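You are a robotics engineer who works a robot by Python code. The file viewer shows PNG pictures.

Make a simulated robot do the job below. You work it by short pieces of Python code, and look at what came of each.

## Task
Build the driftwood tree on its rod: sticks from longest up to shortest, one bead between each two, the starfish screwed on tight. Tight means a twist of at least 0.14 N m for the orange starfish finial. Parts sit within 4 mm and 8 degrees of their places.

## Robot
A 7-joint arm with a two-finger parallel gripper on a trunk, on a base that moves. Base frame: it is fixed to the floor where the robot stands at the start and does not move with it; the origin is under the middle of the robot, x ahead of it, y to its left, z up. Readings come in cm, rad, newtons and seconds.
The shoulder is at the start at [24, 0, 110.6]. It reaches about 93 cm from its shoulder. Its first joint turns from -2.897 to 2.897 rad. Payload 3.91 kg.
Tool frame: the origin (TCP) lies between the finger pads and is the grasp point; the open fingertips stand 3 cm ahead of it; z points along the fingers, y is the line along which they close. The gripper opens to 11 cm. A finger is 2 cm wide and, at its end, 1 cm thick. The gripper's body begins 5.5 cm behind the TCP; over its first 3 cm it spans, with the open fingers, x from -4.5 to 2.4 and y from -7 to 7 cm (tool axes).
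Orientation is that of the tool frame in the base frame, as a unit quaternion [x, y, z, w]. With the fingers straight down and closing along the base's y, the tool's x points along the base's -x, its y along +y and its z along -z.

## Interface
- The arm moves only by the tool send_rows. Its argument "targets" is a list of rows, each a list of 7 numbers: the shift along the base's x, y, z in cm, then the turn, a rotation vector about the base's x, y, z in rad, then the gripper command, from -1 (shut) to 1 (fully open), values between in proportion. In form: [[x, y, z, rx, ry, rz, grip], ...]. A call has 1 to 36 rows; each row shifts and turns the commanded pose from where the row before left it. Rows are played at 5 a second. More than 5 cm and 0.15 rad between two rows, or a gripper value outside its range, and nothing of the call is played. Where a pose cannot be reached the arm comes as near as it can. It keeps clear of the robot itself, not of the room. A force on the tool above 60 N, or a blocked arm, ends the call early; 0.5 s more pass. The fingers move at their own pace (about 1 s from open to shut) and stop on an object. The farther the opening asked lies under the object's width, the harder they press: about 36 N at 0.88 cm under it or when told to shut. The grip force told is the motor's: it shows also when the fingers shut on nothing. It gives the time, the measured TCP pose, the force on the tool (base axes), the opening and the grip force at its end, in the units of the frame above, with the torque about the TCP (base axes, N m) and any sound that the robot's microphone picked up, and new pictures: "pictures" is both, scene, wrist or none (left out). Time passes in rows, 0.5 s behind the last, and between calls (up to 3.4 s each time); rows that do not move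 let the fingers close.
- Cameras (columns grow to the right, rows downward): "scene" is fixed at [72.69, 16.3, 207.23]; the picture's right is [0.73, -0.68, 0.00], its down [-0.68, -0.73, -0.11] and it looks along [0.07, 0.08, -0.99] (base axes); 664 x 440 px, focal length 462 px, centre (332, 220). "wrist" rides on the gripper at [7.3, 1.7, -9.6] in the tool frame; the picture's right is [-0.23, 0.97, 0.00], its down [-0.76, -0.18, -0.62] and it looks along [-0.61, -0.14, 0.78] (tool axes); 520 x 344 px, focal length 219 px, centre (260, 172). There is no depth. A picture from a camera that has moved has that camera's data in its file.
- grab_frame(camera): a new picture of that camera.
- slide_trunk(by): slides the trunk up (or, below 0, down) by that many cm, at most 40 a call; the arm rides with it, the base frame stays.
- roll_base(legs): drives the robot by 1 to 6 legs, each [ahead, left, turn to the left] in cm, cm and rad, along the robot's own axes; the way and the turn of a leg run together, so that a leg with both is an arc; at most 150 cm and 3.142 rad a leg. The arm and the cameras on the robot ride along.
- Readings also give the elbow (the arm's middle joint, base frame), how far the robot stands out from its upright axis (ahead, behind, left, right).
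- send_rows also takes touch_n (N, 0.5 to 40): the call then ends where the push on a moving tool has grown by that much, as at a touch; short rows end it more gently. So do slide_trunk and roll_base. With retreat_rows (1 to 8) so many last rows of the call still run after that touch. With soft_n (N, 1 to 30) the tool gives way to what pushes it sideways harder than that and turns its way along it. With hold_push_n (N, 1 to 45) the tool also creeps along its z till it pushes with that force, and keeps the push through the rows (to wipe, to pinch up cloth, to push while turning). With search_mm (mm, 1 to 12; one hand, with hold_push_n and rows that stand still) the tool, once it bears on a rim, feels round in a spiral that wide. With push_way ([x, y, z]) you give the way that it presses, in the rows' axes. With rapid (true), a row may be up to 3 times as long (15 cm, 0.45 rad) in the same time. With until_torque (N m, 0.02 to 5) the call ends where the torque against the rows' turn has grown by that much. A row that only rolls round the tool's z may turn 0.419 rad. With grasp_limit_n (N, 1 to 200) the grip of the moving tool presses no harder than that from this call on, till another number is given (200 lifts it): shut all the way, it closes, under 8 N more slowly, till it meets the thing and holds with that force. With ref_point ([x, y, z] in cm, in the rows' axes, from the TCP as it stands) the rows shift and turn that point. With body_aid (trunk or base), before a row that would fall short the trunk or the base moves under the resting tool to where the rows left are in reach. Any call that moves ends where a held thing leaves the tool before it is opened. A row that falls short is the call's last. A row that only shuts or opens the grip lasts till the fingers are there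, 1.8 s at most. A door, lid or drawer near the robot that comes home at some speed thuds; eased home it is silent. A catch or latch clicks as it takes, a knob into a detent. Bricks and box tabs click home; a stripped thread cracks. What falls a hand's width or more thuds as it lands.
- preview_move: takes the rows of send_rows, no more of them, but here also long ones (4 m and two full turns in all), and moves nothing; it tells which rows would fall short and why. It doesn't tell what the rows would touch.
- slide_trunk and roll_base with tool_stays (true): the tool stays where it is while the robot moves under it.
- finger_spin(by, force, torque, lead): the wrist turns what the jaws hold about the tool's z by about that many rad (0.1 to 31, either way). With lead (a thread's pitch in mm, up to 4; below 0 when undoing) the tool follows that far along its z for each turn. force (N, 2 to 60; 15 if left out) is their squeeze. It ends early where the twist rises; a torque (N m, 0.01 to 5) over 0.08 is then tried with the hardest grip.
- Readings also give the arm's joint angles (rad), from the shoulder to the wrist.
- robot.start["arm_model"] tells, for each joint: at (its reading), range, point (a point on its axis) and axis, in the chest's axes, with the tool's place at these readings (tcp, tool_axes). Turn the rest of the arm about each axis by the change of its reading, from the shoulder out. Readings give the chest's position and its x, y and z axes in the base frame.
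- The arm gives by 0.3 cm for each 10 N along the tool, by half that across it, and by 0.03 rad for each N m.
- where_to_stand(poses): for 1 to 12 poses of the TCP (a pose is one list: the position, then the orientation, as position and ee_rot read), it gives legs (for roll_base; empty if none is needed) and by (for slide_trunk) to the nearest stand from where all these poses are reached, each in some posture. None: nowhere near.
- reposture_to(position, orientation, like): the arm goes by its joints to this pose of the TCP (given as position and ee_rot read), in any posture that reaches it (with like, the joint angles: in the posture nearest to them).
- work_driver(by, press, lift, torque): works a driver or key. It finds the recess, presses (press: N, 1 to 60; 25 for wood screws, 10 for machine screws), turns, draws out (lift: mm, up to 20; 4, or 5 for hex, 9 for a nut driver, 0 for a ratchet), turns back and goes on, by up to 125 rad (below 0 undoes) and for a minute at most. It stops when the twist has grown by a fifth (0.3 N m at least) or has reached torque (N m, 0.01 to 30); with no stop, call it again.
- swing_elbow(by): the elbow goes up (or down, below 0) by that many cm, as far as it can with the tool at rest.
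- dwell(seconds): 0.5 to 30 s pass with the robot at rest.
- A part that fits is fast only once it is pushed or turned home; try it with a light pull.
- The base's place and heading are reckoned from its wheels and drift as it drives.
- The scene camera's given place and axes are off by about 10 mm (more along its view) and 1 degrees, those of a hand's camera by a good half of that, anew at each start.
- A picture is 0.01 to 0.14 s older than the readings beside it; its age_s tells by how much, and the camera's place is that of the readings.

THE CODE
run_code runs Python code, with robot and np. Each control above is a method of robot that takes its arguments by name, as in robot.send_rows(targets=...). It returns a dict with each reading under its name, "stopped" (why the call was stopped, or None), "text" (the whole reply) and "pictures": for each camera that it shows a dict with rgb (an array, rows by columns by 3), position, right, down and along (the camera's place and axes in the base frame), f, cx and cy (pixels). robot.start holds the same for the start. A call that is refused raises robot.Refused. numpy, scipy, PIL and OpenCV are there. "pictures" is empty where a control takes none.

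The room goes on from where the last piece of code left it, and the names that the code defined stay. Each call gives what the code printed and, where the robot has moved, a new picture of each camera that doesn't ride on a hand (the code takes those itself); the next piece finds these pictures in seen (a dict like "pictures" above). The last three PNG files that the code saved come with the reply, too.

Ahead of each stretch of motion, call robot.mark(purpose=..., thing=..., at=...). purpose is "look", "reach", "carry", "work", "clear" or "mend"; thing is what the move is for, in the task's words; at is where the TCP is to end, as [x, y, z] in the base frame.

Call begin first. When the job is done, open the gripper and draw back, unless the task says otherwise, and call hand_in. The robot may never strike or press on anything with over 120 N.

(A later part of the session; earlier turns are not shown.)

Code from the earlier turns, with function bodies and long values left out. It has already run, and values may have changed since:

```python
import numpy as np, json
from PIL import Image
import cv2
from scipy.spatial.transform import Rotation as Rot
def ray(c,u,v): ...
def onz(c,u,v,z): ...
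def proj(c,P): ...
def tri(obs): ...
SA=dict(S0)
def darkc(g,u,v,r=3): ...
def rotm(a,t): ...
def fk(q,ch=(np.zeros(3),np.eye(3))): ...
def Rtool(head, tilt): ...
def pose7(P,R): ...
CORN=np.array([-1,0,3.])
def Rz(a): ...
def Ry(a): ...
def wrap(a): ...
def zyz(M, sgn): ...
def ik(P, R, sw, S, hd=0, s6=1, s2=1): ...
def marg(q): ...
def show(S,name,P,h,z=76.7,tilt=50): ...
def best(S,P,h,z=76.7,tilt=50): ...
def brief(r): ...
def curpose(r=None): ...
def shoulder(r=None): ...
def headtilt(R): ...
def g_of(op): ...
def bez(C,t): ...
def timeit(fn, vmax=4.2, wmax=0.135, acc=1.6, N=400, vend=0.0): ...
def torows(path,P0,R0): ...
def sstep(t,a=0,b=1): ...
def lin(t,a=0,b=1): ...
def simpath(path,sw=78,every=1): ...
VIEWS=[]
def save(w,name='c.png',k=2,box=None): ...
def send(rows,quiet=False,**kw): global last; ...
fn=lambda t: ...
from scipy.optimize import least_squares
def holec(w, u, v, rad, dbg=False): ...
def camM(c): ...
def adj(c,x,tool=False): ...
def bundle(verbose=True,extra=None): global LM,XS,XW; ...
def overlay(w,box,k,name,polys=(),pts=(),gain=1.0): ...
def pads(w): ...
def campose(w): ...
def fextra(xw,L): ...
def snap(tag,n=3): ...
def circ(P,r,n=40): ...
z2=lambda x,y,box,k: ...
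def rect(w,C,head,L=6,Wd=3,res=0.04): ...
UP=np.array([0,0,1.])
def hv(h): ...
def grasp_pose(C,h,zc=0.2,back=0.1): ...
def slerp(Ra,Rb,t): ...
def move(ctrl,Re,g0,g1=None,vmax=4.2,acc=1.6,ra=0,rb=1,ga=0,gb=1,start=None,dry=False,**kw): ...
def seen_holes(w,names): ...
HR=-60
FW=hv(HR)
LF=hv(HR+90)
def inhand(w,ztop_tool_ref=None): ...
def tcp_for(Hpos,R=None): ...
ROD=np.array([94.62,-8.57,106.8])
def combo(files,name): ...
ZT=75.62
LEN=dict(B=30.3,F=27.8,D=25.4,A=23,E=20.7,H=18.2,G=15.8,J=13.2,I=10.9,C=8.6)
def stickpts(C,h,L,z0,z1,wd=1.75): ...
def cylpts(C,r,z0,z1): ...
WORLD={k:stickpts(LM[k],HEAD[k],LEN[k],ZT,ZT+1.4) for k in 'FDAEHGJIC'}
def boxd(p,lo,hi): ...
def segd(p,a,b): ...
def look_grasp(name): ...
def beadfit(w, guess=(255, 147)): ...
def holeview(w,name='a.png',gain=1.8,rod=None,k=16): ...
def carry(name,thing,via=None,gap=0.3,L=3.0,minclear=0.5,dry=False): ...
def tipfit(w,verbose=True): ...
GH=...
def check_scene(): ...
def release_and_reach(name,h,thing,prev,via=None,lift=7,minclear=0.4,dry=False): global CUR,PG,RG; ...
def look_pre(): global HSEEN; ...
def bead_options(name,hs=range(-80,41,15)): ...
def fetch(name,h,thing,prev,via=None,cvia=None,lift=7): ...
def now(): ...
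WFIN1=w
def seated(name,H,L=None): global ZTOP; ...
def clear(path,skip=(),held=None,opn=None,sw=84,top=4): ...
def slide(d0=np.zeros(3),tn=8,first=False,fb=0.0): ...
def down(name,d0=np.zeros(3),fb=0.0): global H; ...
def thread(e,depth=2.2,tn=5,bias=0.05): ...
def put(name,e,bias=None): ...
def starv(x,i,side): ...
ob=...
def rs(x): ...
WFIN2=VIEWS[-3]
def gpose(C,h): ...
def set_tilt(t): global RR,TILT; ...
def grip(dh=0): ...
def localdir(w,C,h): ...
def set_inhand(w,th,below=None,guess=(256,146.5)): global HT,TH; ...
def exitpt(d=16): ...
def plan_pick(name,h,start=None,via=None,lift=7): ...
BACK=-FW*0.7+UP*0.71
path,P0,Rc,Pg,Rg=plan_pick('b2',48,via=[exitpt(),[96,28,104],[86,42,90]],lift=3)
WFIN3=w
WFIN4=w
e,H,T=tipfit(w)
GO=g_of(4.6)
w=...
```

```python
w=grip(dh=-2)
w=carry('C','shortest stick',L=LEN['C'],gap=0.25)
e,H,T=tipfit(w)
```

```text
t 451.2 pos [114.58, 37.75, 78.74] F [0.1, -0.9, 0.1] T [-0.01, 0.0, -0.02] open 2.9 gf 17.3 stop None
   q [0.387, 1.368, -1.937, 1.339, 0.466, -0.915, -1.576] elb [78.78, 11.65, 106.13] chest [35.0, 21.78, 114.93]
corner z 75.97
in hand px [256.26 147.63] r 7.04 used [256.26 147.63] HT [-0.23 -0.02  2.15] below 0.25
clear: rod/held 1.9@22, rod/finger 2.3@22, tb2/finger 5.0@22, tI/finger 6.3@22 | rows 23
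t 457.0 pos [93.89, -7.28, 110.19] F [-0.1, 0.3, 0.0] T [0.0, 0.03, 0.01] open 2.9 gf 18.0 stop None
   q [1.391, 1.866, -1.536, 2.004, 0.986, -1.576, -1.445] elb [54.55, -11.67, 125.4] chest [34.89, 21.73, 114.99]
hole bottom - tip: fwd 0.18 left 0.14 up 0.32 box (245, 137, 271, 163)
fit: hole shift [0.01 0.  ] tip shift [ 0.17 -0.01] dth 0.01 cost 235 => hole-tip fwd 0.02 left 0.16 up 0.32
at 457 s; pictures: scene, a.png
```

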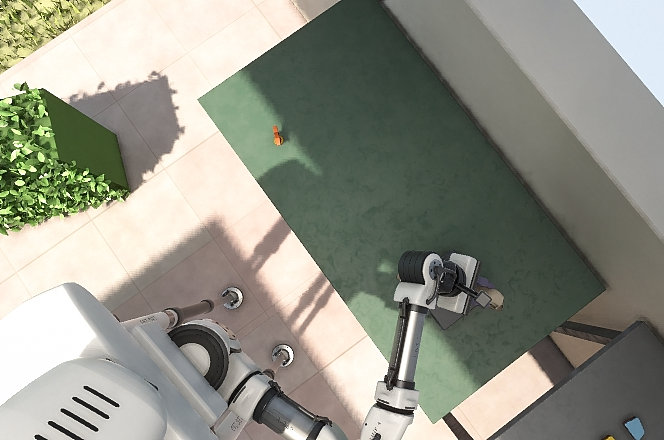

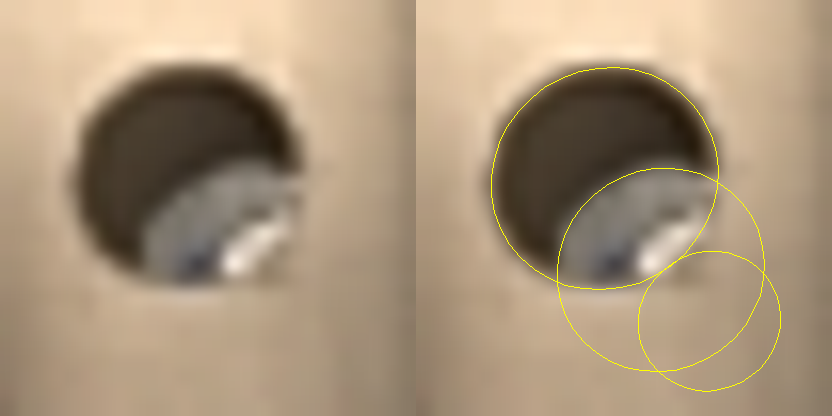

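```python
r,w,Hb=thread(e*[0.85,0.85,1],depth=1.7,bias=0)
if r['stopped'] is not None:
    e2,_,_=tipfit(w);holeview(w,gain=1.3)
    d0=-e2*[1,1,0] if -1.7<e2[2]<-0.8 and np.linalg.norm(e2[:2])<0.2 else None
else: d0=np.zeros(3)
if d0 is not None: down('C',d0)
```

```text
t 459.4 pos [93.84, -7.32, 107.85] F [-0.4, -0.4, 0.3] T [-0.01, -0.01, 0.0] open 2.9 gf 17.9 stop None
   q [1.389, 1.836, -1.574, 2.019, 0.942, -1.567, -1.419] elb [55.15, -11.87, 124.41] chest [34.9, 21.73, 114.99]
bottom-tip fwd 0.03 left -0.10 up -1.95
t 461.8 pos [93.81, -7.26, 107.07] F [-0.4, -0.3, 1.0] T [0.0, -0.01, 0.03] open 2.9 gf 18.2 stop stopped in row 10: the force on the tool changed by as much as was asked; the commanded pose now lies on the row's line, as far along as the tool got
   q [1.386, 1.838, -1.599, 2.026, 0.927, -1.559, -1.396] elb [54.92, -11.53, 124.36] chest [34.93, 21.61, 114.95]
hole [ 94.65  -8.54 105.39] bottom above expected seat 0.09
stack top 105.34
at 462 s; pictures: scene, b.png
```

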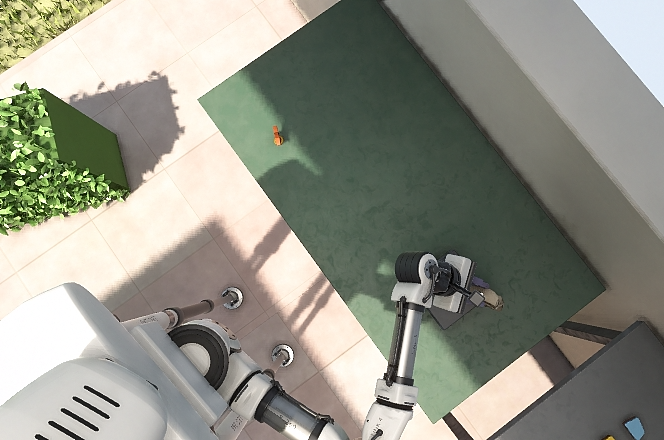

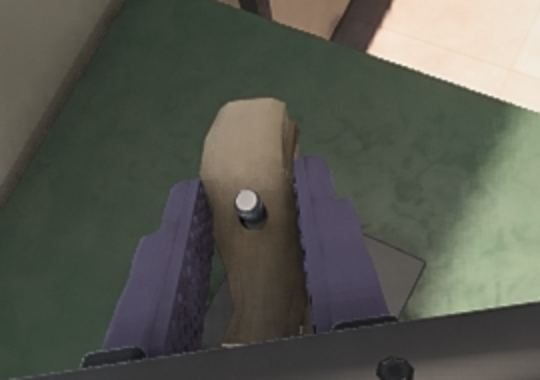

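```python
save(WFIN3,'t0.png',7,(120,35,220,135));save(WFIN4,'t1.png',7,(85,0,215,125));combo(['t0.png','t1.png'],'a.png')
on3=[v for v in VIEWS if v['tag']=='on3'][0];dn=[v for v in VIEWS if v['tag']=='down']
save(on3,'t0.png',12,(195,55,245,115))
cand=[v for v in dn if 97.5<v['P'][2]<101]
save(cand[-1],'t1.png',12,(185,40,235,100));combo(['t0.png','t1.png'],'b.png')
```

```text
at 462 s; pictures: a.png, b.png
```

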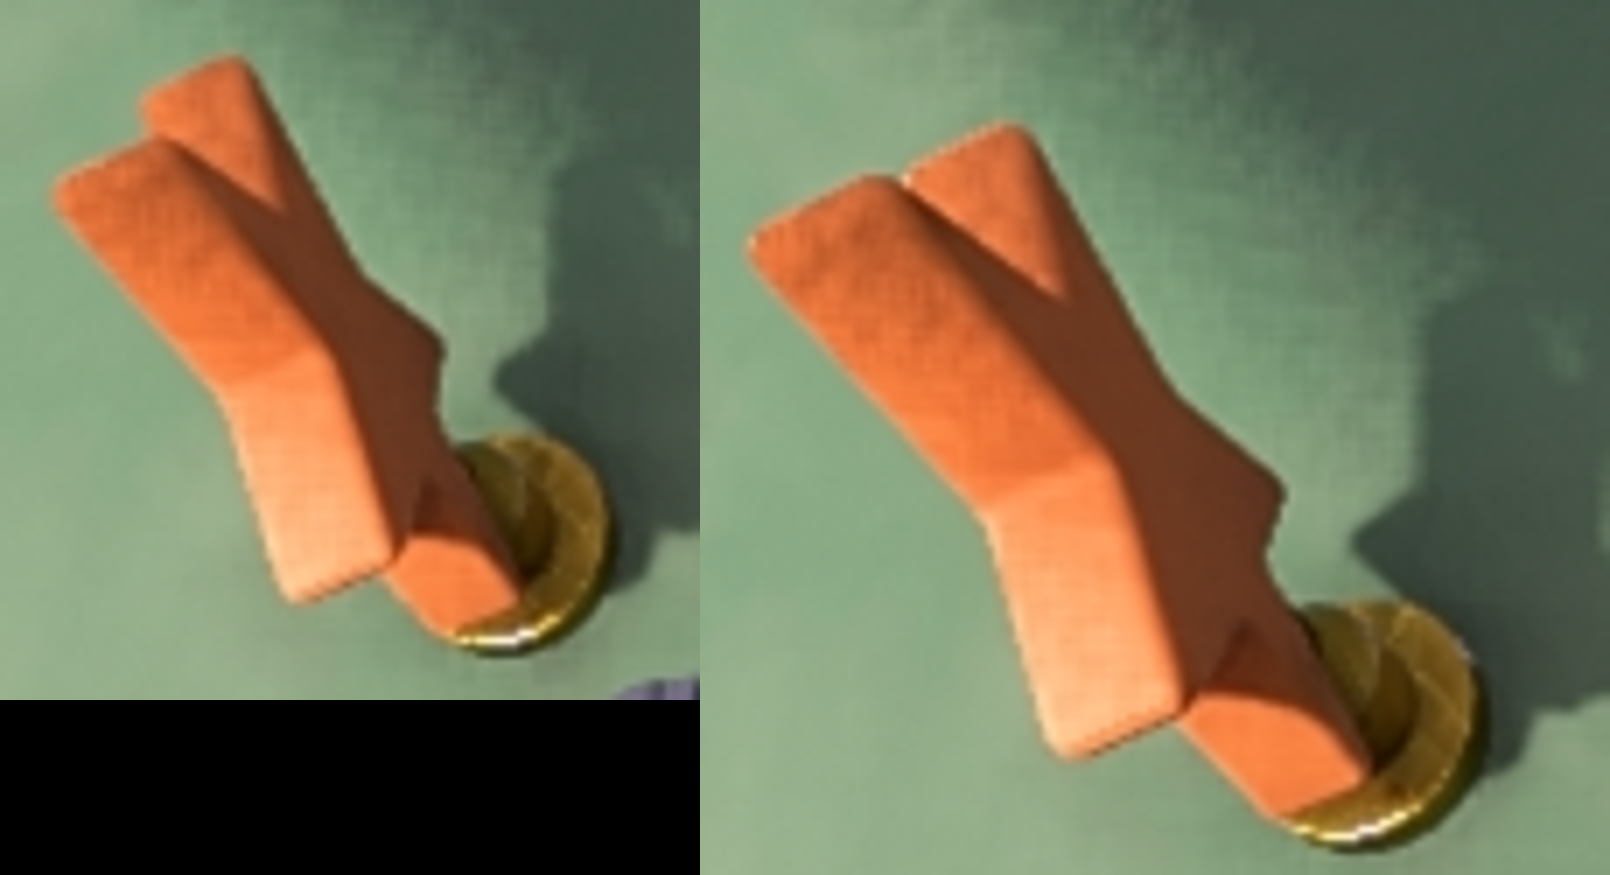

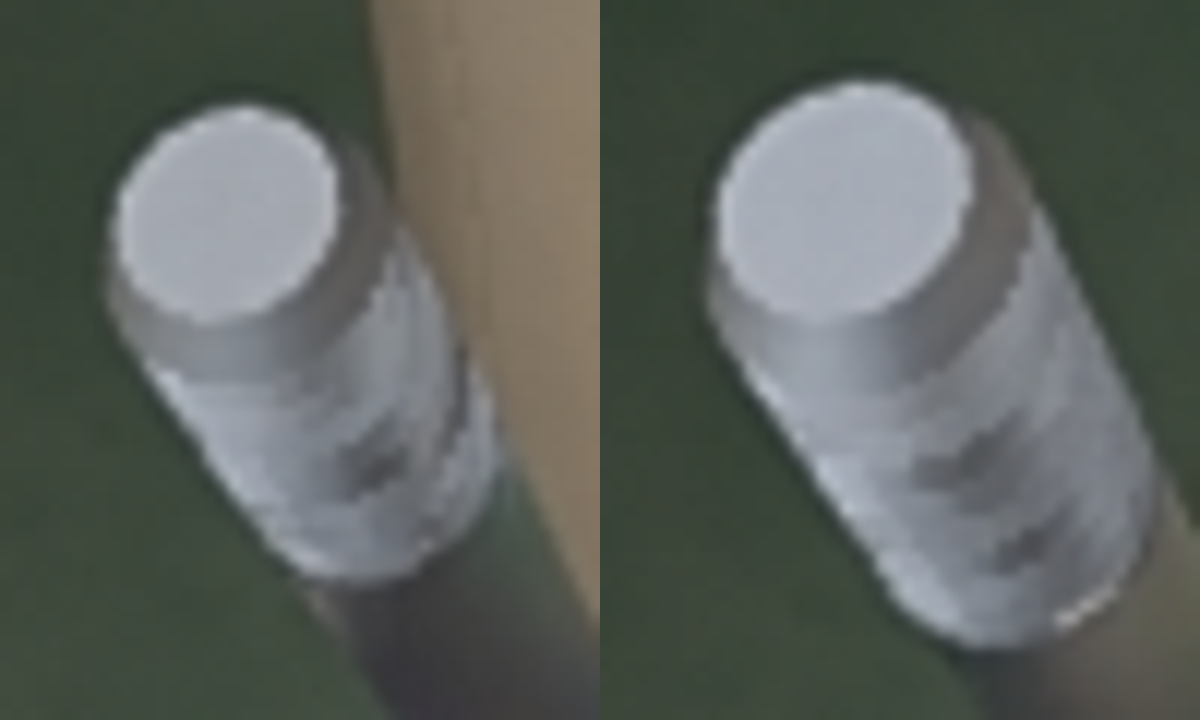

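```python
V=[(WFIN2,(270,0),6,[(0,1,(492,100)),(1,1,(503,238)),(2,1,(692,128)),(3,1,(512,312)),(4,1,(505,413)),(5,1,(390,428)),(6,1,(247,555)),(7,1,(302,436)),(8,1,(176,442)),(9,1,(365,315)),(0,-1,(412,10)),(2,-1,(628,53)),(8,-1,(116,360)),(6,-1,(196,497)),(9,-1,(297,245))],[(440,505),(425,565),(350,612),(270,598),(233,555),(420,455)]),
(WFIN3,(120,35),7,[(0,-1,(168,136)),(0,1,(52,192)),(8,-1,(240,54)),(8,1,(138,102)),(2,-1,(396,556)),(2,1,(288,606)),(4,-1,(524,600)),(6,-1,(445,345)),(1,-1,(328,350)),(1,1,(222,392)),(9,-1,(283,215)),(7,-1,(365,275)),(5,-1,(437,415))],[(530,436),(580,462),(607,520),(590,590),(520,640)]),
(WFIN4,(85,0),7,[(0,-1,(190,173)),(0,1,(45,245)),(8,-1,(322,120)),(2,-1,(488,708)),(2,1,(358,762)),(4,-1,(674,775)),(6,-1,(588,488)),(1,-1,(410,457)),(1,1,(288,510)),(9,-1,(368,305)),(7,-1,(478,398)),(5,-1,(567,560))],[(690,602),(750,628),(778,700),(750,785),(660,838)]),
(WFIN1,(70,145),5,ob,[])]
def rs(x):
    o=[]
    for j,(w_,box,k,pts,fl) in enumerate(V):
        c=adj(w_,XW);c['position']=c['position']+x[9+3*j:12+3*j]
        for i,s_,uv in pts: o+=list((proj(c,starv(x,i,s_))-z2(*uv,box,k))/1.0)
        for uv in fl: o.append((np.linalg.norm(onz(c,*z2(*uv,box,k),x[8])[:2]-x[:2])-x[7])/0.04)
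    return np.r_[o,x[9:]/0.1]
s=least_squares(rs,np.r_[88.1,55.7,80.3,2.9,1.3,1.15,58,1.4,76.1,np.zeros(12)],loss='soft_l1');XST=s.x
sd=np.sqrt(np.diag(np.linalg.inv(s.jac.T@s.jac)));print(XST[:9],sd[:9],XST[9:],np.sqrt(np.mean(s.fun**2)))
pl=[[starv(XST,i,sd_) for i in range(11)] for sd_ in (1,-1)]+[circ([*XST[:2],XST[8]],XST[7]),circ([*XST[:2],75.68],XST[7])]
for j,(w_,box) in enumerate(((WFIN2,(280,0,395,115)),(WFIN4,(85,10,205,125)))):
    overlay(w_,box,6,'t%d.png'%j,[[p-XST[9+3*(0,2)[j]:12+3*(0,2)[j]] for p in l] for l in pl])
combo(['t0.png','t1.png'],'a.png')
```

```text
[88.15 55.75 80.21  2.95  1.29  1.07 60.25  1.37 76.44] [0.06 0.08 0.1  0.02 0.02 0.02 0.35 0.02 0.12] [ 0.05 -0.06  0.   -0.03 -0.09 -0.02  0.01  0.06  0.06 -0.03  0.1  -0.04] 0.7199149467170952
at 462 s; pictures: a.png
```

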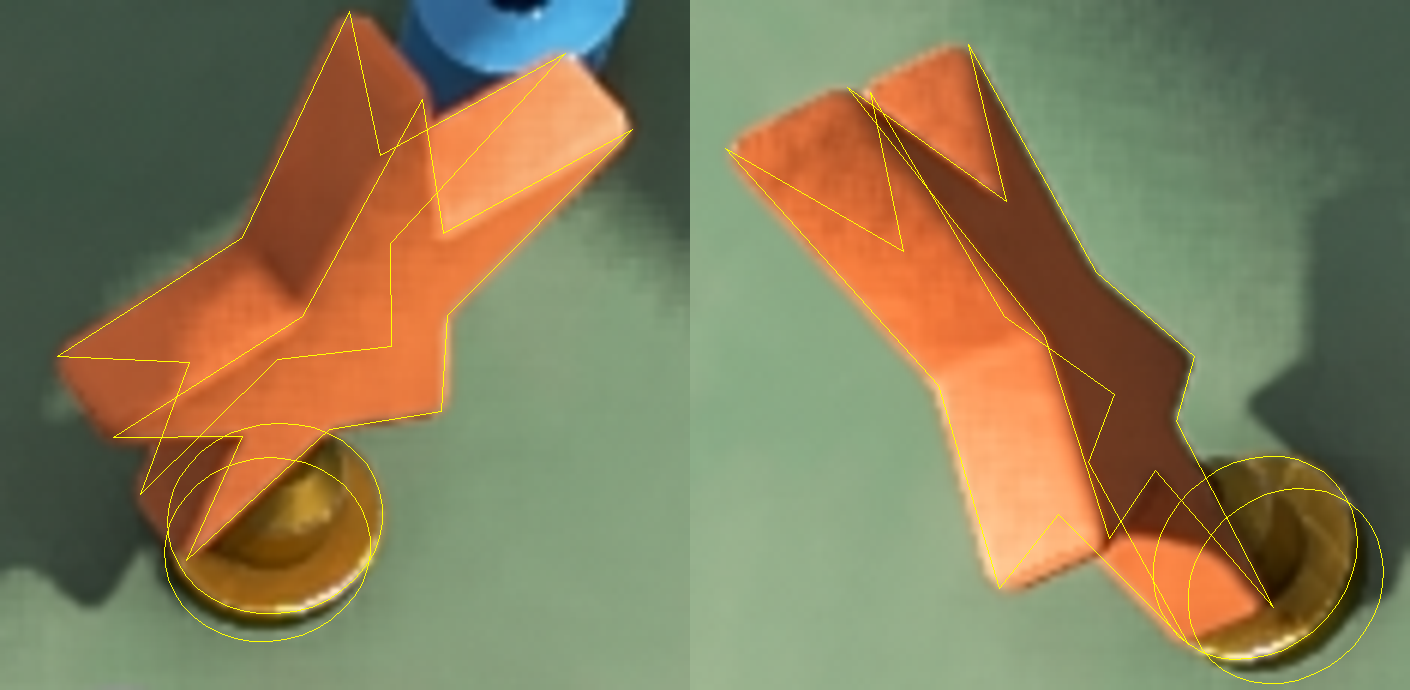

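```python
FIN=XST[:2].copy();HF=XST[6]-180;RF=Rtool(HF,0);PF=np.array([FIN[0],FIN[1],81.9])
WORLD['fin']=np.vstack([cylpts(FIN,1.4,ZT,ZT+0.8),cylpts(FIN,0.6,ZT,83.3),stickpts(FIN,60,6.0,80.8,81.4,0.6),stickpts(FIN,60,4.0,77.9,79.5,0.6)])
GF=g_of(4.0)
P0,Rc=now();Pp=PF+UP*2.5
C=[P0,P0+BACK*11,P0+BACK*16,np.array([89,40,108.]),Pp+UP*18,Pp+UP*9,Pp]
path=timeit(lambda t:(bez(C,t),slerp(Rc,RF,sstep(t,0.12,0.75)),GO+(GF-GO)*sstep(t,0.3,0.5)),vmax=3.8,acc=0.9)
m=clear(path+[(PF,RF,GF)],top=6);rows=torows(path,P0,Rc);pv=robot.preview_move(targets=rows)['text'];print(pv)
S=robot.grab_frame(camera='scene')['pictures']['scene'];print('finial patch change',np.abs(S['rgb'][125:148,270:288].astype(float)-SA['rgb'][125:148,270:288])[...,0].mean())
if m>=0.4 and pv=='every row is in reach':
    robot.mark(purpose='clear',thing='shortest stick',at=list(map(float,P0)))
    r=send([[0,0,0,0,0,0,GO]],quiet=True);print(r['opening'])
    robot.mark(purpose='reach',thing='starfish finial',at=list(map(float,PF)))
    r=send(rows)
    w=snap('preFin',4);print(w['P']-Pp,headtilt(w['R']))
    def finpl(x): return [[starv(x,i,sd_) for i in range(11)] for sd_ in (1,-1)]+[circ([*x[:2],x[8]],x[7])]
    overlay(w,(200,70,330,220),6,'t0.png',finpl(XST));overlay(w,(200,70,330,220),6,'t1.png');combo(['t0.png','t1.png'],'a.png')
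```

```text
clear: tC/finger 0.6@0, tb2/finger 1.2@0, fin/finger 1.4@24, rod/finger 1.9@0, tI/finger 2.1@0, tb8/finger 3.6@0 | rows 26
every row is in reach
finial patch change 4.475845410628019
4.62
t 468.0 pos [88.1, 55.72, 84.31] F [-0.1, 0.3, 1.1] T [0.01, 0.02, 0.02] open 4.01 gf 0.1 stop None
   q [0.126, 1.525, -1.78, 1.583, 1.52, -1.356, 0.419] elb [81.01, 20.66, 112.67] chest [34.94, 21.6, 114.91]
[ 0.   -0.26 -0.09] (np.float64(-119.64316482504614), np.float64(-0.3021909119159392))
at 468 s; pictures: scene, a.png
```

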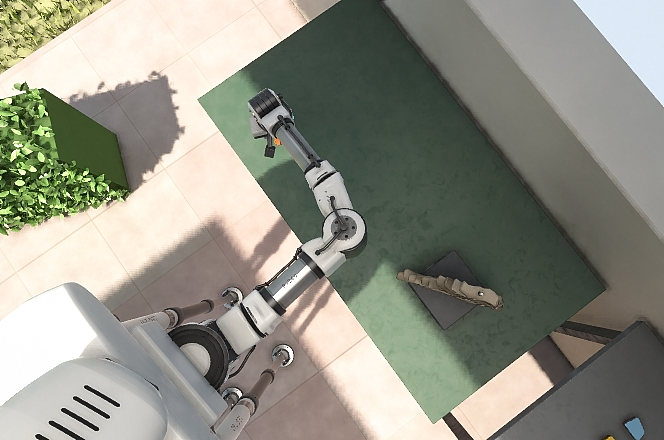

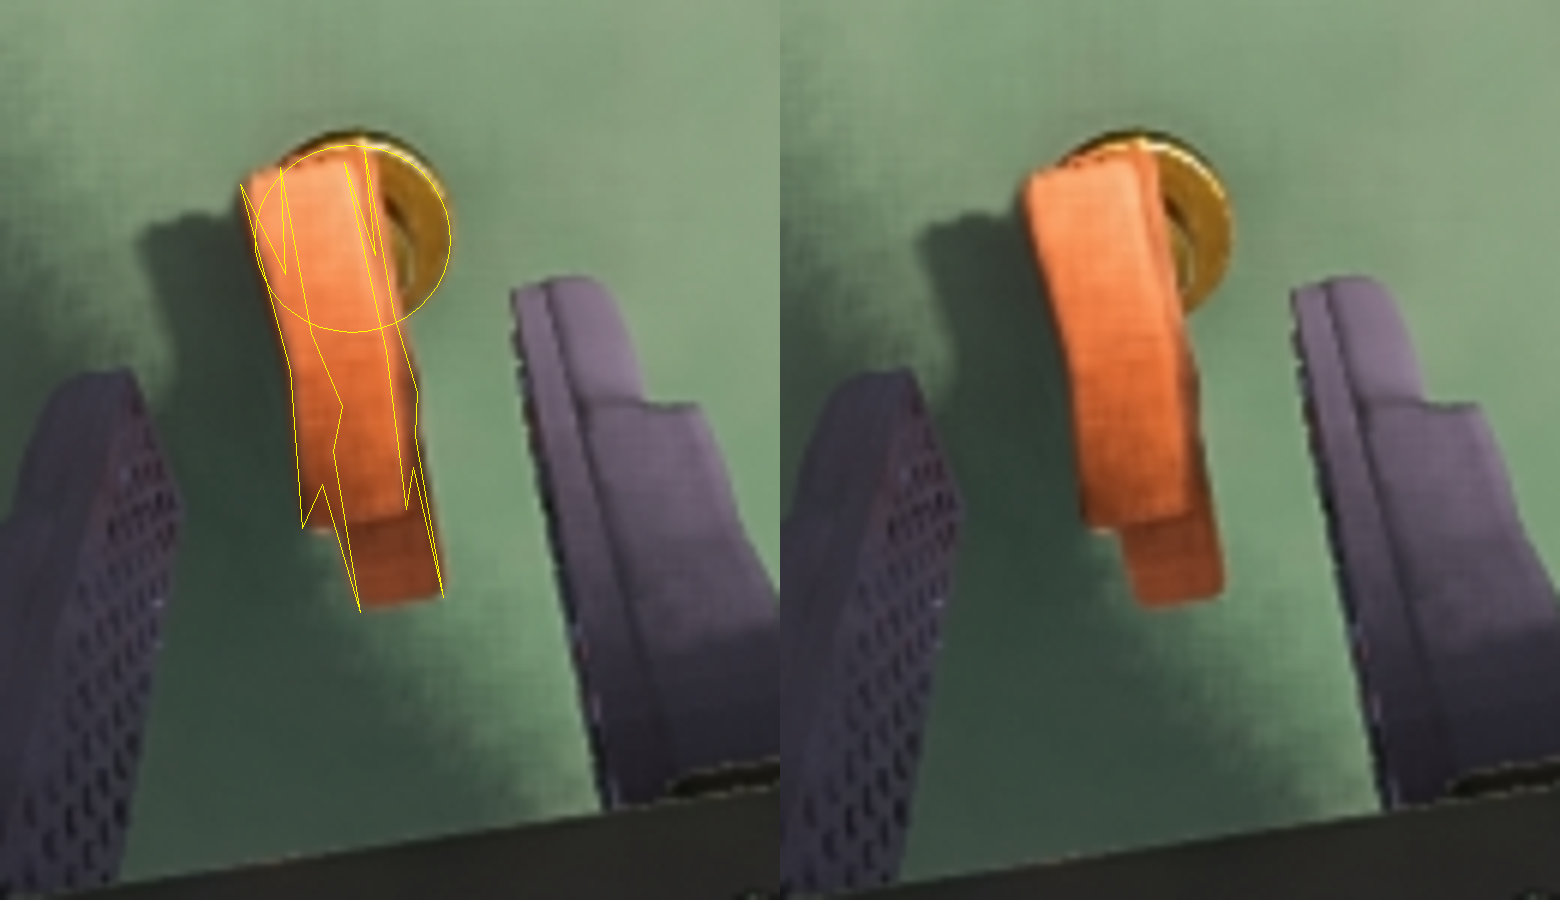

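```python
d=np.array([-0.02,0.21,81.9-84.25]);rv=Rot.from_matrix(RF@w['R'].T).as_rotvec()*0.8
rows=[list(map(float,[d[0]*a,d[1]*a,d[2]*b,*(rv*a),GF])) for a,b in ((0.5,0.2),(0.5,0.33),(0,0.27),(0,0.14),(0,0.06))]+[[0,0,0,0,0,0,-1]]
r=send(rows,grasp_limit_n=22)
w=snap('holdFin',5);WH=w;print(w['P'],headtilt(w['R']))
overlay(w,(215,80,305,200),8,'t0.png',finpl(XST));overlay(w,(215,80,305,200),8,'t1.png');combo(['t0.png','t1.png'],'a.png')
```

```text
t 470.8 pos [88.13, 55.71, 82.23] F [-0.5, -0.4, -0.7] T [-0.03, -0.07, -0.03] open 1.16 gf 21.9 stop None
   q [0.108, 1.489, -1.799, 1.548, 1.494, -1.342, 0.41] elb [80.86, 21.52, 111.21] chest [34.94, 21.6, 114.91]
[88.19 55.87 82.15] (np.float64(-119.65961960808283), np.float64(0.04490113139614455))
at 471 s; pictures: scene, a.png
```

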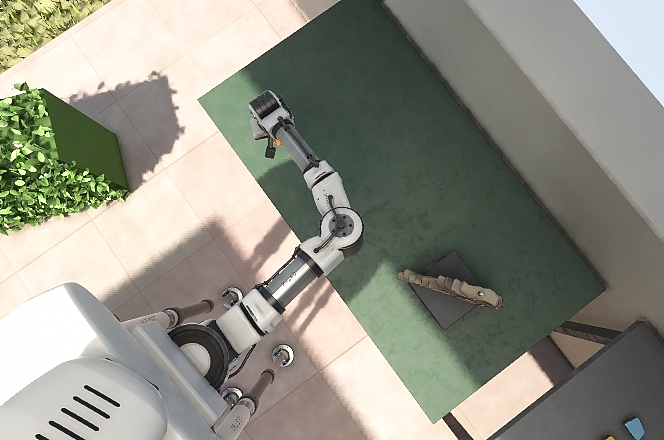

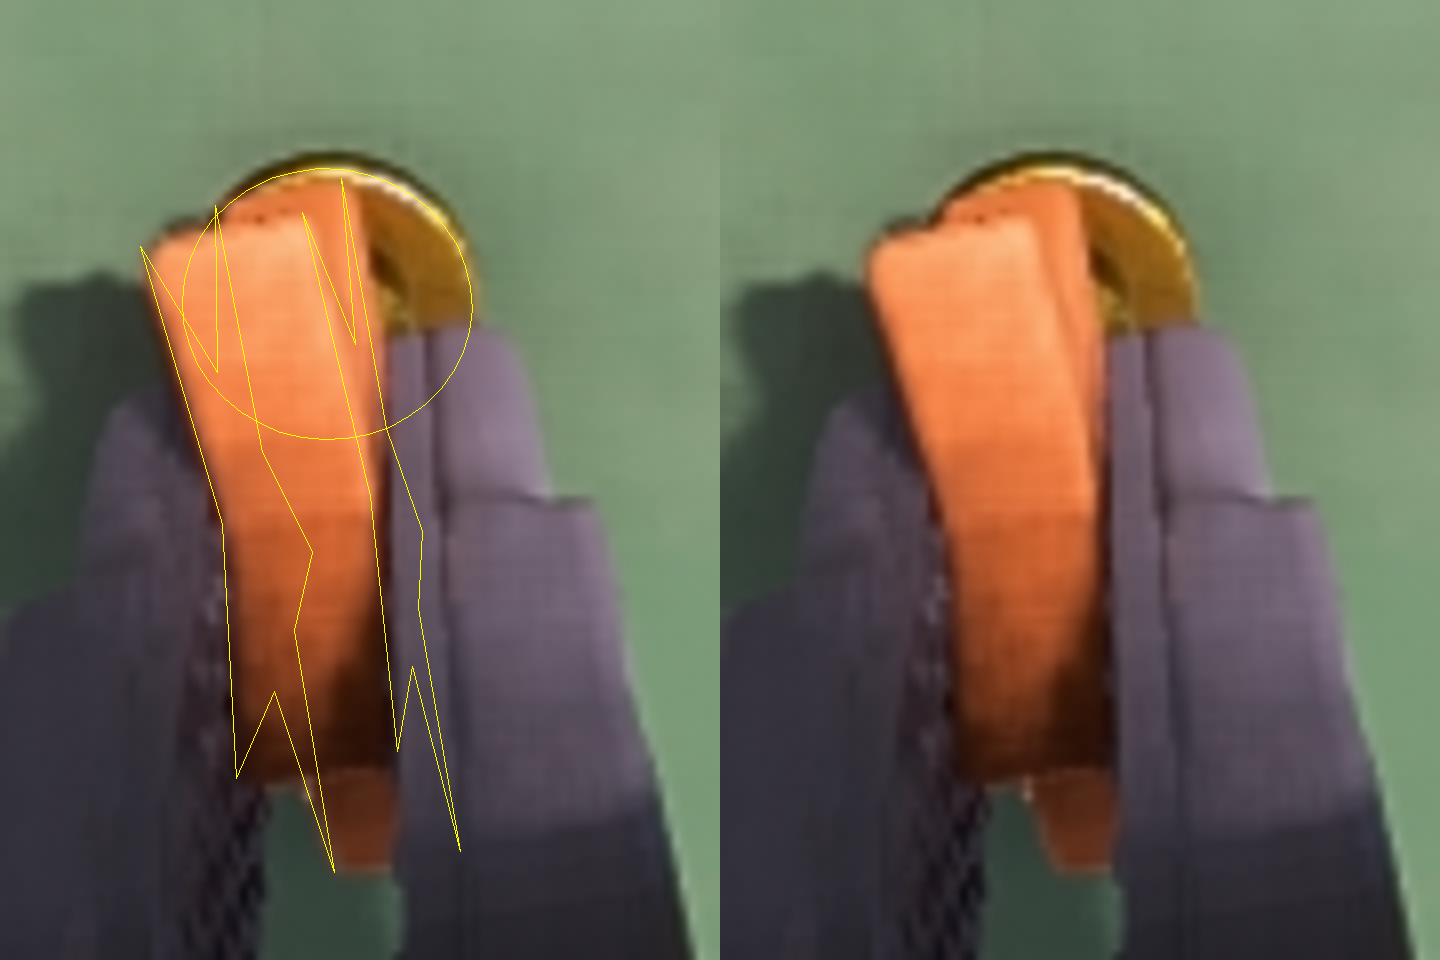

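```python
FB=np.array([0.10,0,6.4]);S=shoulder()
for z in (114.5,112):
    for h in (-30,-20,-10):
        print(z,h,[ik([94.6,-8.6,z],Rtool(h,0),sw,S,s6=-1)[0].round(2).tolist() for sw in (75,88)])
WORLD.pop('fin',None)
H0=-20;R0f=Rtool(H0,0)
P0,Rc=now();Pe=ROD+hv(H0+90)*2.6+UP*1.2-R0f@FB
C=[P0,P0+UP*18,np.array([89,45,112.]),np.array([94,16,118.]),Pe+hv(H0+90)*5+UP*2,Pe]
path=timeit(lambda t:(bez(C,t),Rtool(HF+(H0-HF)*sstep(t,0.15,0.9),0),-1),vmax=3.8,acc=0.9)
held=np.array([[1.4*np.cos(a),1.4*np.sin(a),6.4] for a in np.linspace(0,6.3,12)])
clear(path,held=held,opn=1.2);rows=torows(path,P0,Rc);print(robot.preview_move(targets=rows)['text'])
print([ (p.round(0).tolist()) for p,_,_ in path[-8:]])
for a in (5.2,5.6): print(a,robot.preview_move(targets=[[*map(float,Pe-P0),*map(float,Rot.from_matrix(R0f@Rc.T).as_rotvec()),-1]]+[[0,0,0,0,0,-a/4,-1]]*4)['text'])
```

```text
114.5 -30 [[1.24, 1.99, -1.57, 1.3, 1.98, -1.68, -2.53], [1.23, 1.85, -1.39, 1.3, 1.8, -1.81, -2.49]]
114.5 -20 [[1.24, 1.99, -1.57, 1.3, 1.98, -1.68, -2.71], [1.23, 1.85, -1.39, 1.3, 1.8, -1.81, -2.67]]
114.5 -10 [[1.24, 1.99, -1.57, 1.3, 1.98, -1.68, -2.88], [1.23, 1.85, -1.39, 1.3, 1.8, -1.81, -2.84]]
112 -30 [[1.25, 1.96, -1.59, 1.34, 1.96, -1.64, -2.52], [1.24, 1.82, -1.41, 1.34, 1.78, -1.78, -2.48]]
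112 -20 [[1.25, 1.96, -1.59, 1.34, 1.96, -1.64, -2.69], [1.24, 1.82, -1.41, 1.34, 1.78, -1.78, -2.65]]
112 -10 [[1.25, 1.96, -1.59, 1.34, 1.96, -1.64, -2.87], [1.24, 1.82, -1.41, 1.34, 1.78, -1.78, -2.83]]
clear: rod/held 1.5@25, rod/finger 4.6@25, tC/finger 6.1@25, tb2/finger 7.5@25 | rows 26
every row is in reach
[[94.0, 11.0, 115.0], [95.0, 8.0, 116.0], [95.0, 4.0, 116.0], [96.0, 0.0, 116.0], [96.0, -2.0, 115.0], [96.0, -5.0, 115.0], [96.0, -6.0, 115.0], [95.0, -6.0, 114.0]]
5.2 every row is in reach
5.6 every row is in reach
at 471 s; pictures: scene
```

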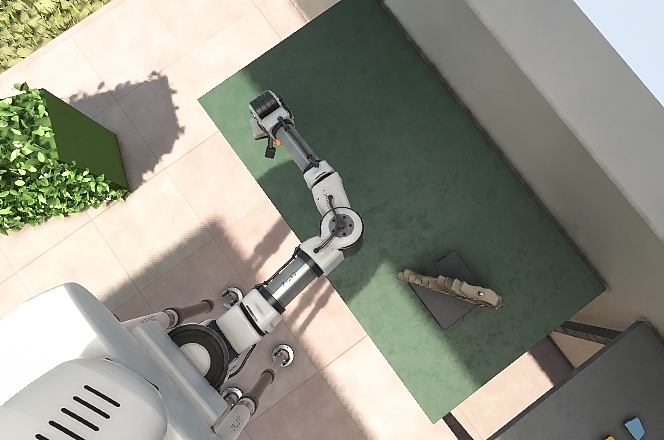

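```python
robot.mark(purpose='carry',thing='starfish finial',at=list(map(float,ROD-R0f@FB)))
r=send(rows)
w=snap('besideRod',6);WB=w;print(w['P']-Pe,headtilt(w['R']))
def flange(w): 
    F=w['P']+w['R']@FB;return [circ(F+UP*0.68,1.37),circ(F+UP*0.3,1.4)]
overlay(w,(205,60,345,190),6,'t0.png',flange(w)+[circ(ROD,0.32)]);overlay(w,(205,60,345,190),6,'t1.png');combo(['t0.png','t1.png'],'a.png')
save(w,'b.png',2)
```

```text
t 476.5 pos [95.33, -5.88, 114.35] F [0.4, 0.9, -1.0] T [0.0, -0.02, 0.01] open 1.16 gf 21.9 stop None
   q [1.203, 1.82, -1.354, 1.339, 1.777, -1.836, -2.595] elb [60.74, -9.37, 124.85] chest [34.92, 21.75, 115.17]
[-0.19  0.14 -0.22] (np.float64(-20.224252741402097), np.float64(-0.26992761670384463))
at 477 s; pictures: scene, a.png, b.png
```

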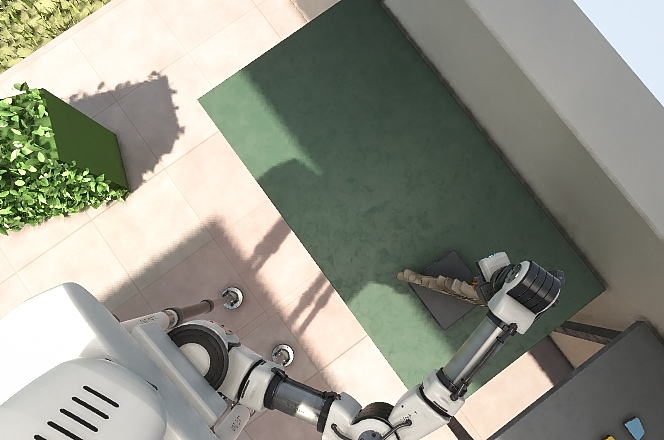

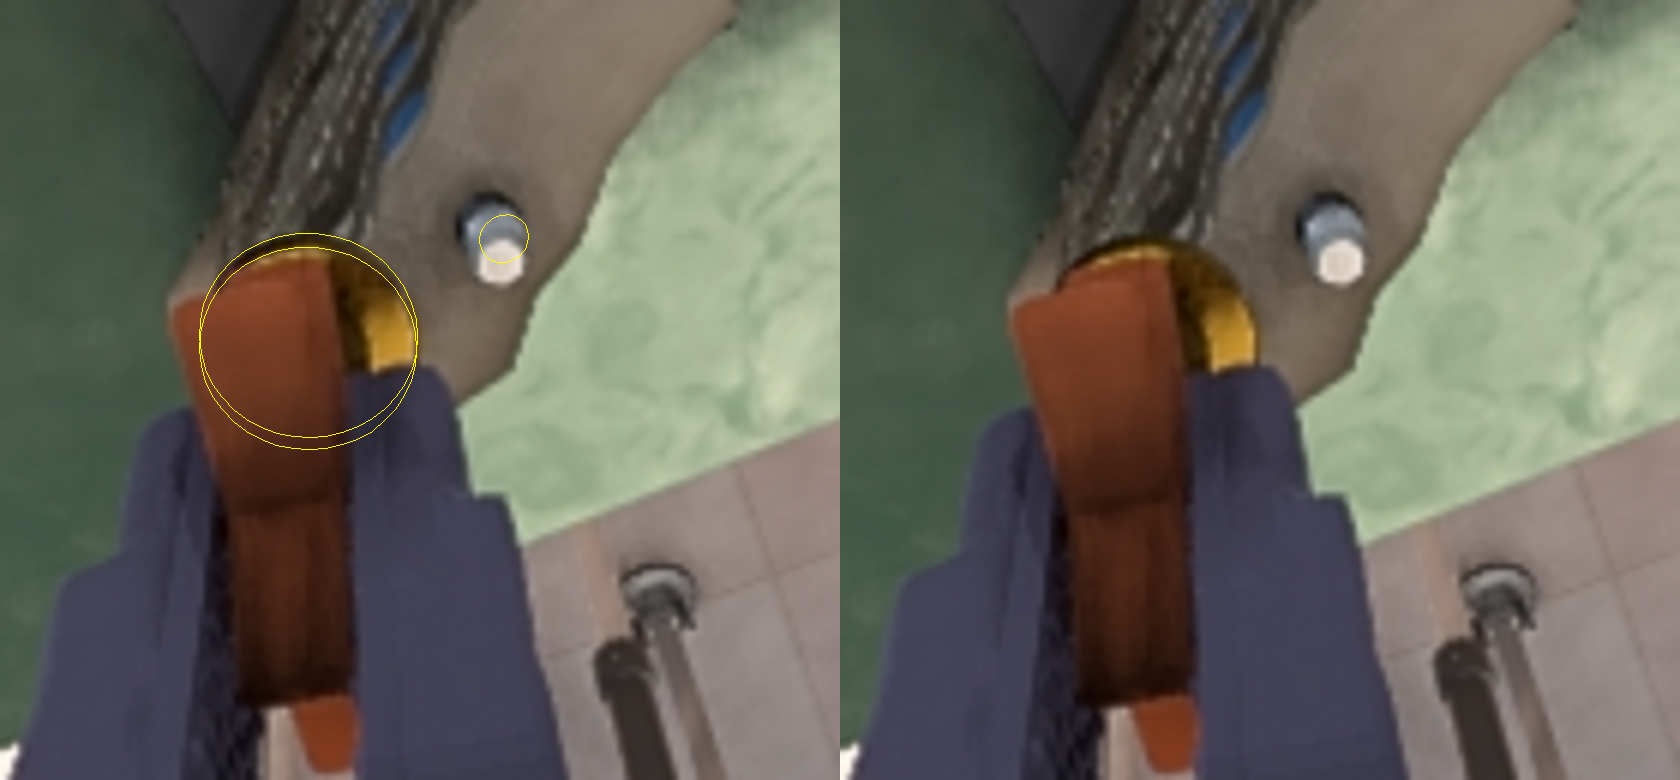

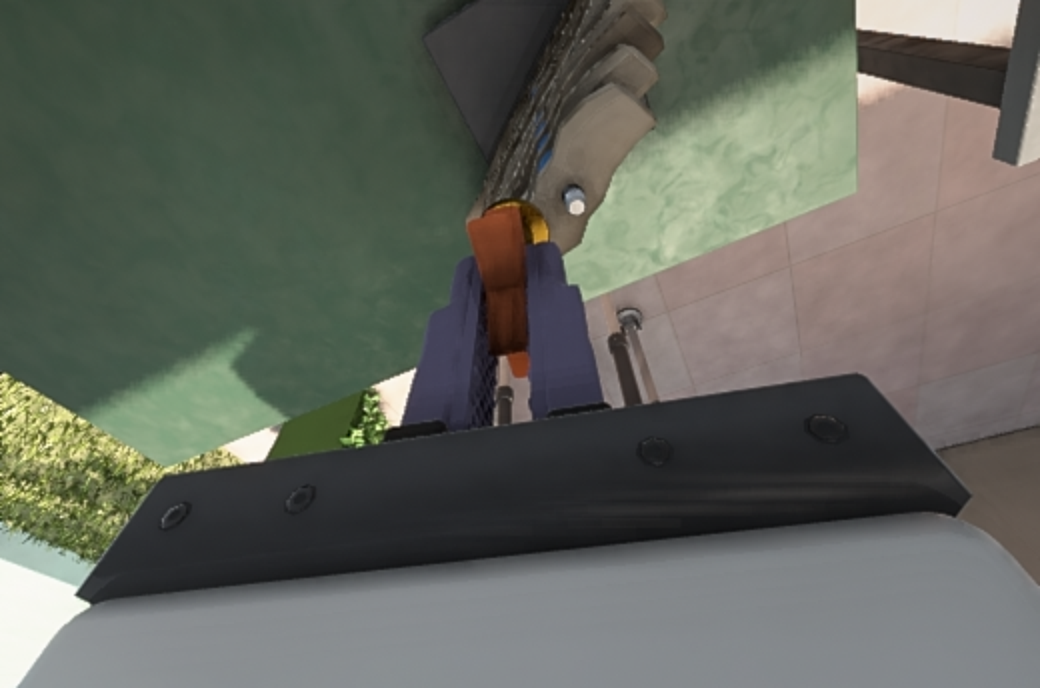

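```python
def tipcentre(w,P):
    c=adj(w,XW);uv=proj(c,P);dep=(P-c['position'])@c['along'];rad=0.315*c['f']/dep
    r=int(rad*1.5+6);u0,v0=np.round(uv).astype(int)
    if min(u0,v0)-r<0 or dep<3: return None
    k=5;sub=cv2.resize(w['rgb'][v0-r:v0+r+1,u0-r:u0+r+1].astype(np.float32).min(2),None,fx=k,fy=k,interpolation=cv2.INTER_CUBIC)
    Y,X=np.mgrid[-int(rad*k*1.5):int(rad*k*1.5)+1,-int(rad*k*1.5):int(rad*k*1.5)+1];d=np.hypot(X,Y)
    a=(d<rad*k*0.92).astype(np.float32);b=((d>rad*k*1.05)&(d<rad*k*1.35)).astype(np.float32);ker=a/a.sum()-b/b.sum()
    sc=cv2.filter2D(sub,-1,ker);n=sc.shape[0];yy,xx=(np.mgrid[:n,:n]+0.5)/k-0.5-r;sc[np.hypot(xx,yy)>0.5*c['f']/dep]=-99
    i=np.unravel_index(sc.argmax(),sc.shape);return np.array([u0+xx[i],v0+yy[i]]),sc.max(),dep
TO=[]
for v in VIEWS:
    if v['tag'] in('down','thr','on2','on3','rod1','besideRod'):
        cz=(v['P']+v['R']@CORN)[2]
        if v['tag'] in('rod1','besideRod') or 97<cz<106.1:
            t=tipcentre(v,ROD)
            if t and t[1]>25: TO.append((v,t[0],t[2]))
def rs(P): return np.concatenate([(proj(adj(v,XW),P)-uv)*dep/218/0.08 for v,uv,dep in TO])
s=least_squares(rs,ROD,loss='soft_l1');print(len(TO),s.x,np.sqrt(np.diag(np.linalg.inv(s.jac.T@s.jac))),np.sqrt(np.mean(s.fun**2)))
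for (v,uv,dep),f in zip(TO,s.fun.reshape(-1,2)*0.08):
    if v['tag']!='thr' or headtilt(v['R'])[1]<40: print(v['tag'],round(headtilt(v['R'])[1]),round(dep,1),f,end=' | ')
TIP=s.x
preC=[v for v in VIEWS if v['tag']=='preC'][0]
i1,_,_=rect(preC,np.array([*HSEEN[:2],77.02]),GH['C']-2,L=5.5,Wd=2.6,res=0.02)
c=adj(WB,XW);hC=onz(c,*z2(490,227,(205,60),6),105.35);print(hC)
i2,_,_=rect(WB,hC,HR,L=5.5,Wd=2.6,res=0.02)
o=np.hstack([i1,i2]).copy();o[::50,::3]=255;Image.fromarray(o).resize((int(o.shape[1]*1.6),int(o.shape[0]*1.6)),Image.BICUBIC).save('a.png')
```

```text
33 [ 94.56  -8.57 106.96] [0.03 0.02 0.08] 0.83305412797955
rod1 50 17.8 [ 0.06 -0.03] | on2 50 14.2 [-0.    0.08] | on3 50 6.7 [-0.01 -0.13] | down 50 5.8 [-0.02 -0.16] | thr 25 12.9 [-0.04  0.01] | down 25 7.3 [-0.01  0.02] | thr 25 13.0 [-0.03 -0.13] | down 25 8.6 [-0.02 -0.03] | down 50 9.8 [ 0.03 -0.05] | down 50 11.1 [0.11 0.08] | down 50 12.5 [ 0.1  -0.01] | besideRod 0 17.3 [ 0.09 -0.2 ] | [ 94.31  -8.35 105.35]
at 477 s; pictures: a.png
```

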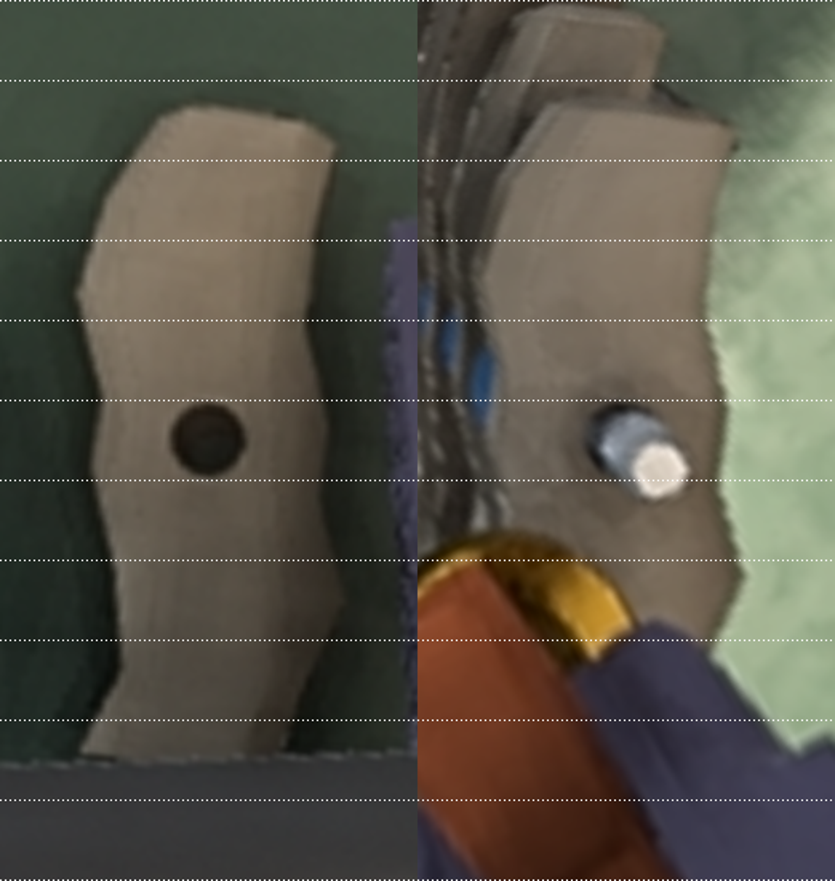

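```python
c=adj(WB,XW);tipB=onz(c,*TO[-1][1],106.95);FBw=WB['P']+WB['R']@FB;print(tipB,FBw)
Pe=tipB+UP*0.35-R0f@FB
r=move([WB['P']*[0.3,0.3,1]+Pe*[0.7,0.7,0],Pe+UP*0.6,Pe],R0f,-1,vmax=1.0,acc=0.4,start=(WB['P'],WB['R']))
w=snap('overRod',6);WO=w;print(w['P']-Pe,headtilt(w['R']),np.degrees(w['R'][:2,2]))
def shiftC(w,ref=None,show='a.png'):
    # where the top stick appears in this view against the view beside the rod
    ref=ref or WB;Cc=np.array([tipB[0],tipB[1],105.3])
    A,a,b=rect(ref,Cc,HR,L=6,Wd=3.2,res=0.02);B,_,_=rect(w,Cc,HR,L=6,Wd=3.2,res=0.02)
    f=lambda I:cv2.GaussianBlur((I[...,0].astype(np.float32)-I[...,1])/(I.astype(np.float32).sum(2)+30),(0,0),2)
    i0,i1=np.searchsorted(-a,[-4.3,-1.7]);j0,j1=np.searchsorted(-b,[-0.3,2.4])
    res=cv2.matchTemplate(f(B)[i0-30:i1+30,j0-30:j1+30],f(A)[i0:i1,j0:j1],cv2.TM_CCOEFF_NORMED);y,x=np.unravel_index(res.argmax(),res.shape)
    sh=-FW*(y-30)*0.02-LF*(x-30)*0.02
    o=np.hstack([A,B]).copy();o[::50,::3]=255;o[::3,:A.shape[1]][:,::50]=255;o[::3,A.shape[1]:][:,::50]=255
    if show: Image.fromarray(o).resize((int(o.shape[1]*1.5),int(o.shape[0]*1.5)),Image.BICUBIC).save(show)
    return sh,res.max()
sh,q=shiftC(w);print('shift',sh,q,'foot - tip',w['P']+w['R']@FB-(tipB+sh))
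```

```text
[ 94.43  -8.4  106.95] [ 95.3   -5.95 107.78]
t 478.1 pos [94.42, -8.52, 113.81] F [0.1, 1.5, -0.8] T [-0.02, -0.03, -0.03] open 1.16 gf 22.2 stop None
   q [1.241, 1.82, -1.365, 1.326, 1.768, -1.822, -2.658] elb [60.0, -10.0, 124.51] chest [34.92, 21.68, 114.96]
[ 0.01 -0.11  0.18] (np.float64(-19.66436279016375), np.float64(0.1272589903471665)) [ 0.12 -0.04]
shift [-0.32  0.51 -0.  ] 0.8971281 foot - tip [ 0.34 -0.62  0.53]
at 478 s; pictures: scene, a.png
```

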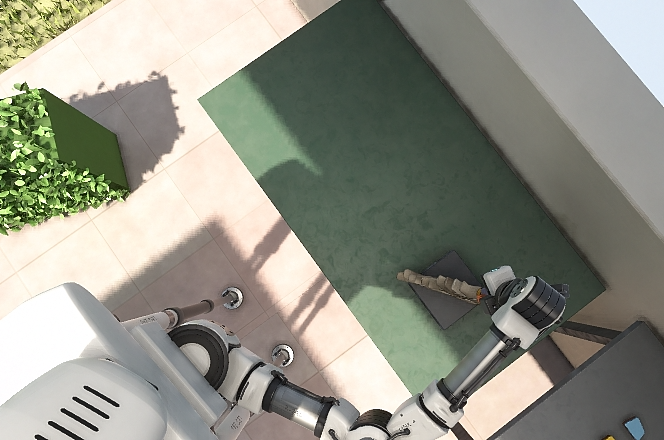

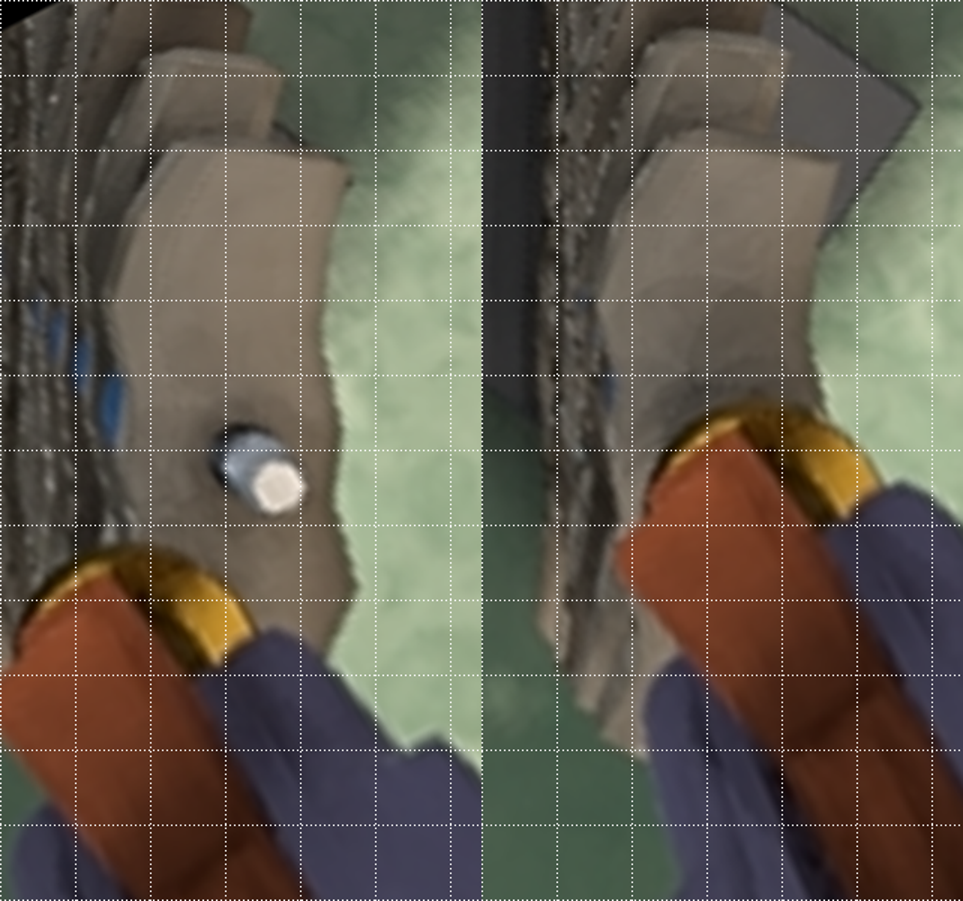

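```python
rows=[[-0.04,0.07,-0.05,0,0,0,-1]]+[[0,0,-0.12,0,0,0,-1]]*17
r=send(rows,touch_n=3)
w=snap('finTouch',5);P,R=now();print('foot',P+R@FB,headtilt(R));sh,q=shiftC(w)
```

```text
t 481.1 pos [94.32, -8.52, 112.78] F [3.5, -3.0, -2.0] T [0.01, 0.0, -0.02] open 1.16 gf 22.5 stop stopped in row 13: the force on the tool changed by as much as was asked; the commanded pose now lies on the row's line, as far along as the tool got
   q [1.25, 1.799, -1.368, 1.351, 1.754, -1.81, -2.646] elb [59.23, -10.08, 123.94] chest [34.95, 21.66, 114.96]
foot [ 94.5   -8.53 106.25] (np.float64(-19.739896363957655), np.float64(0.279541465776218))
at 481 s; pictures: scene, a.png
```

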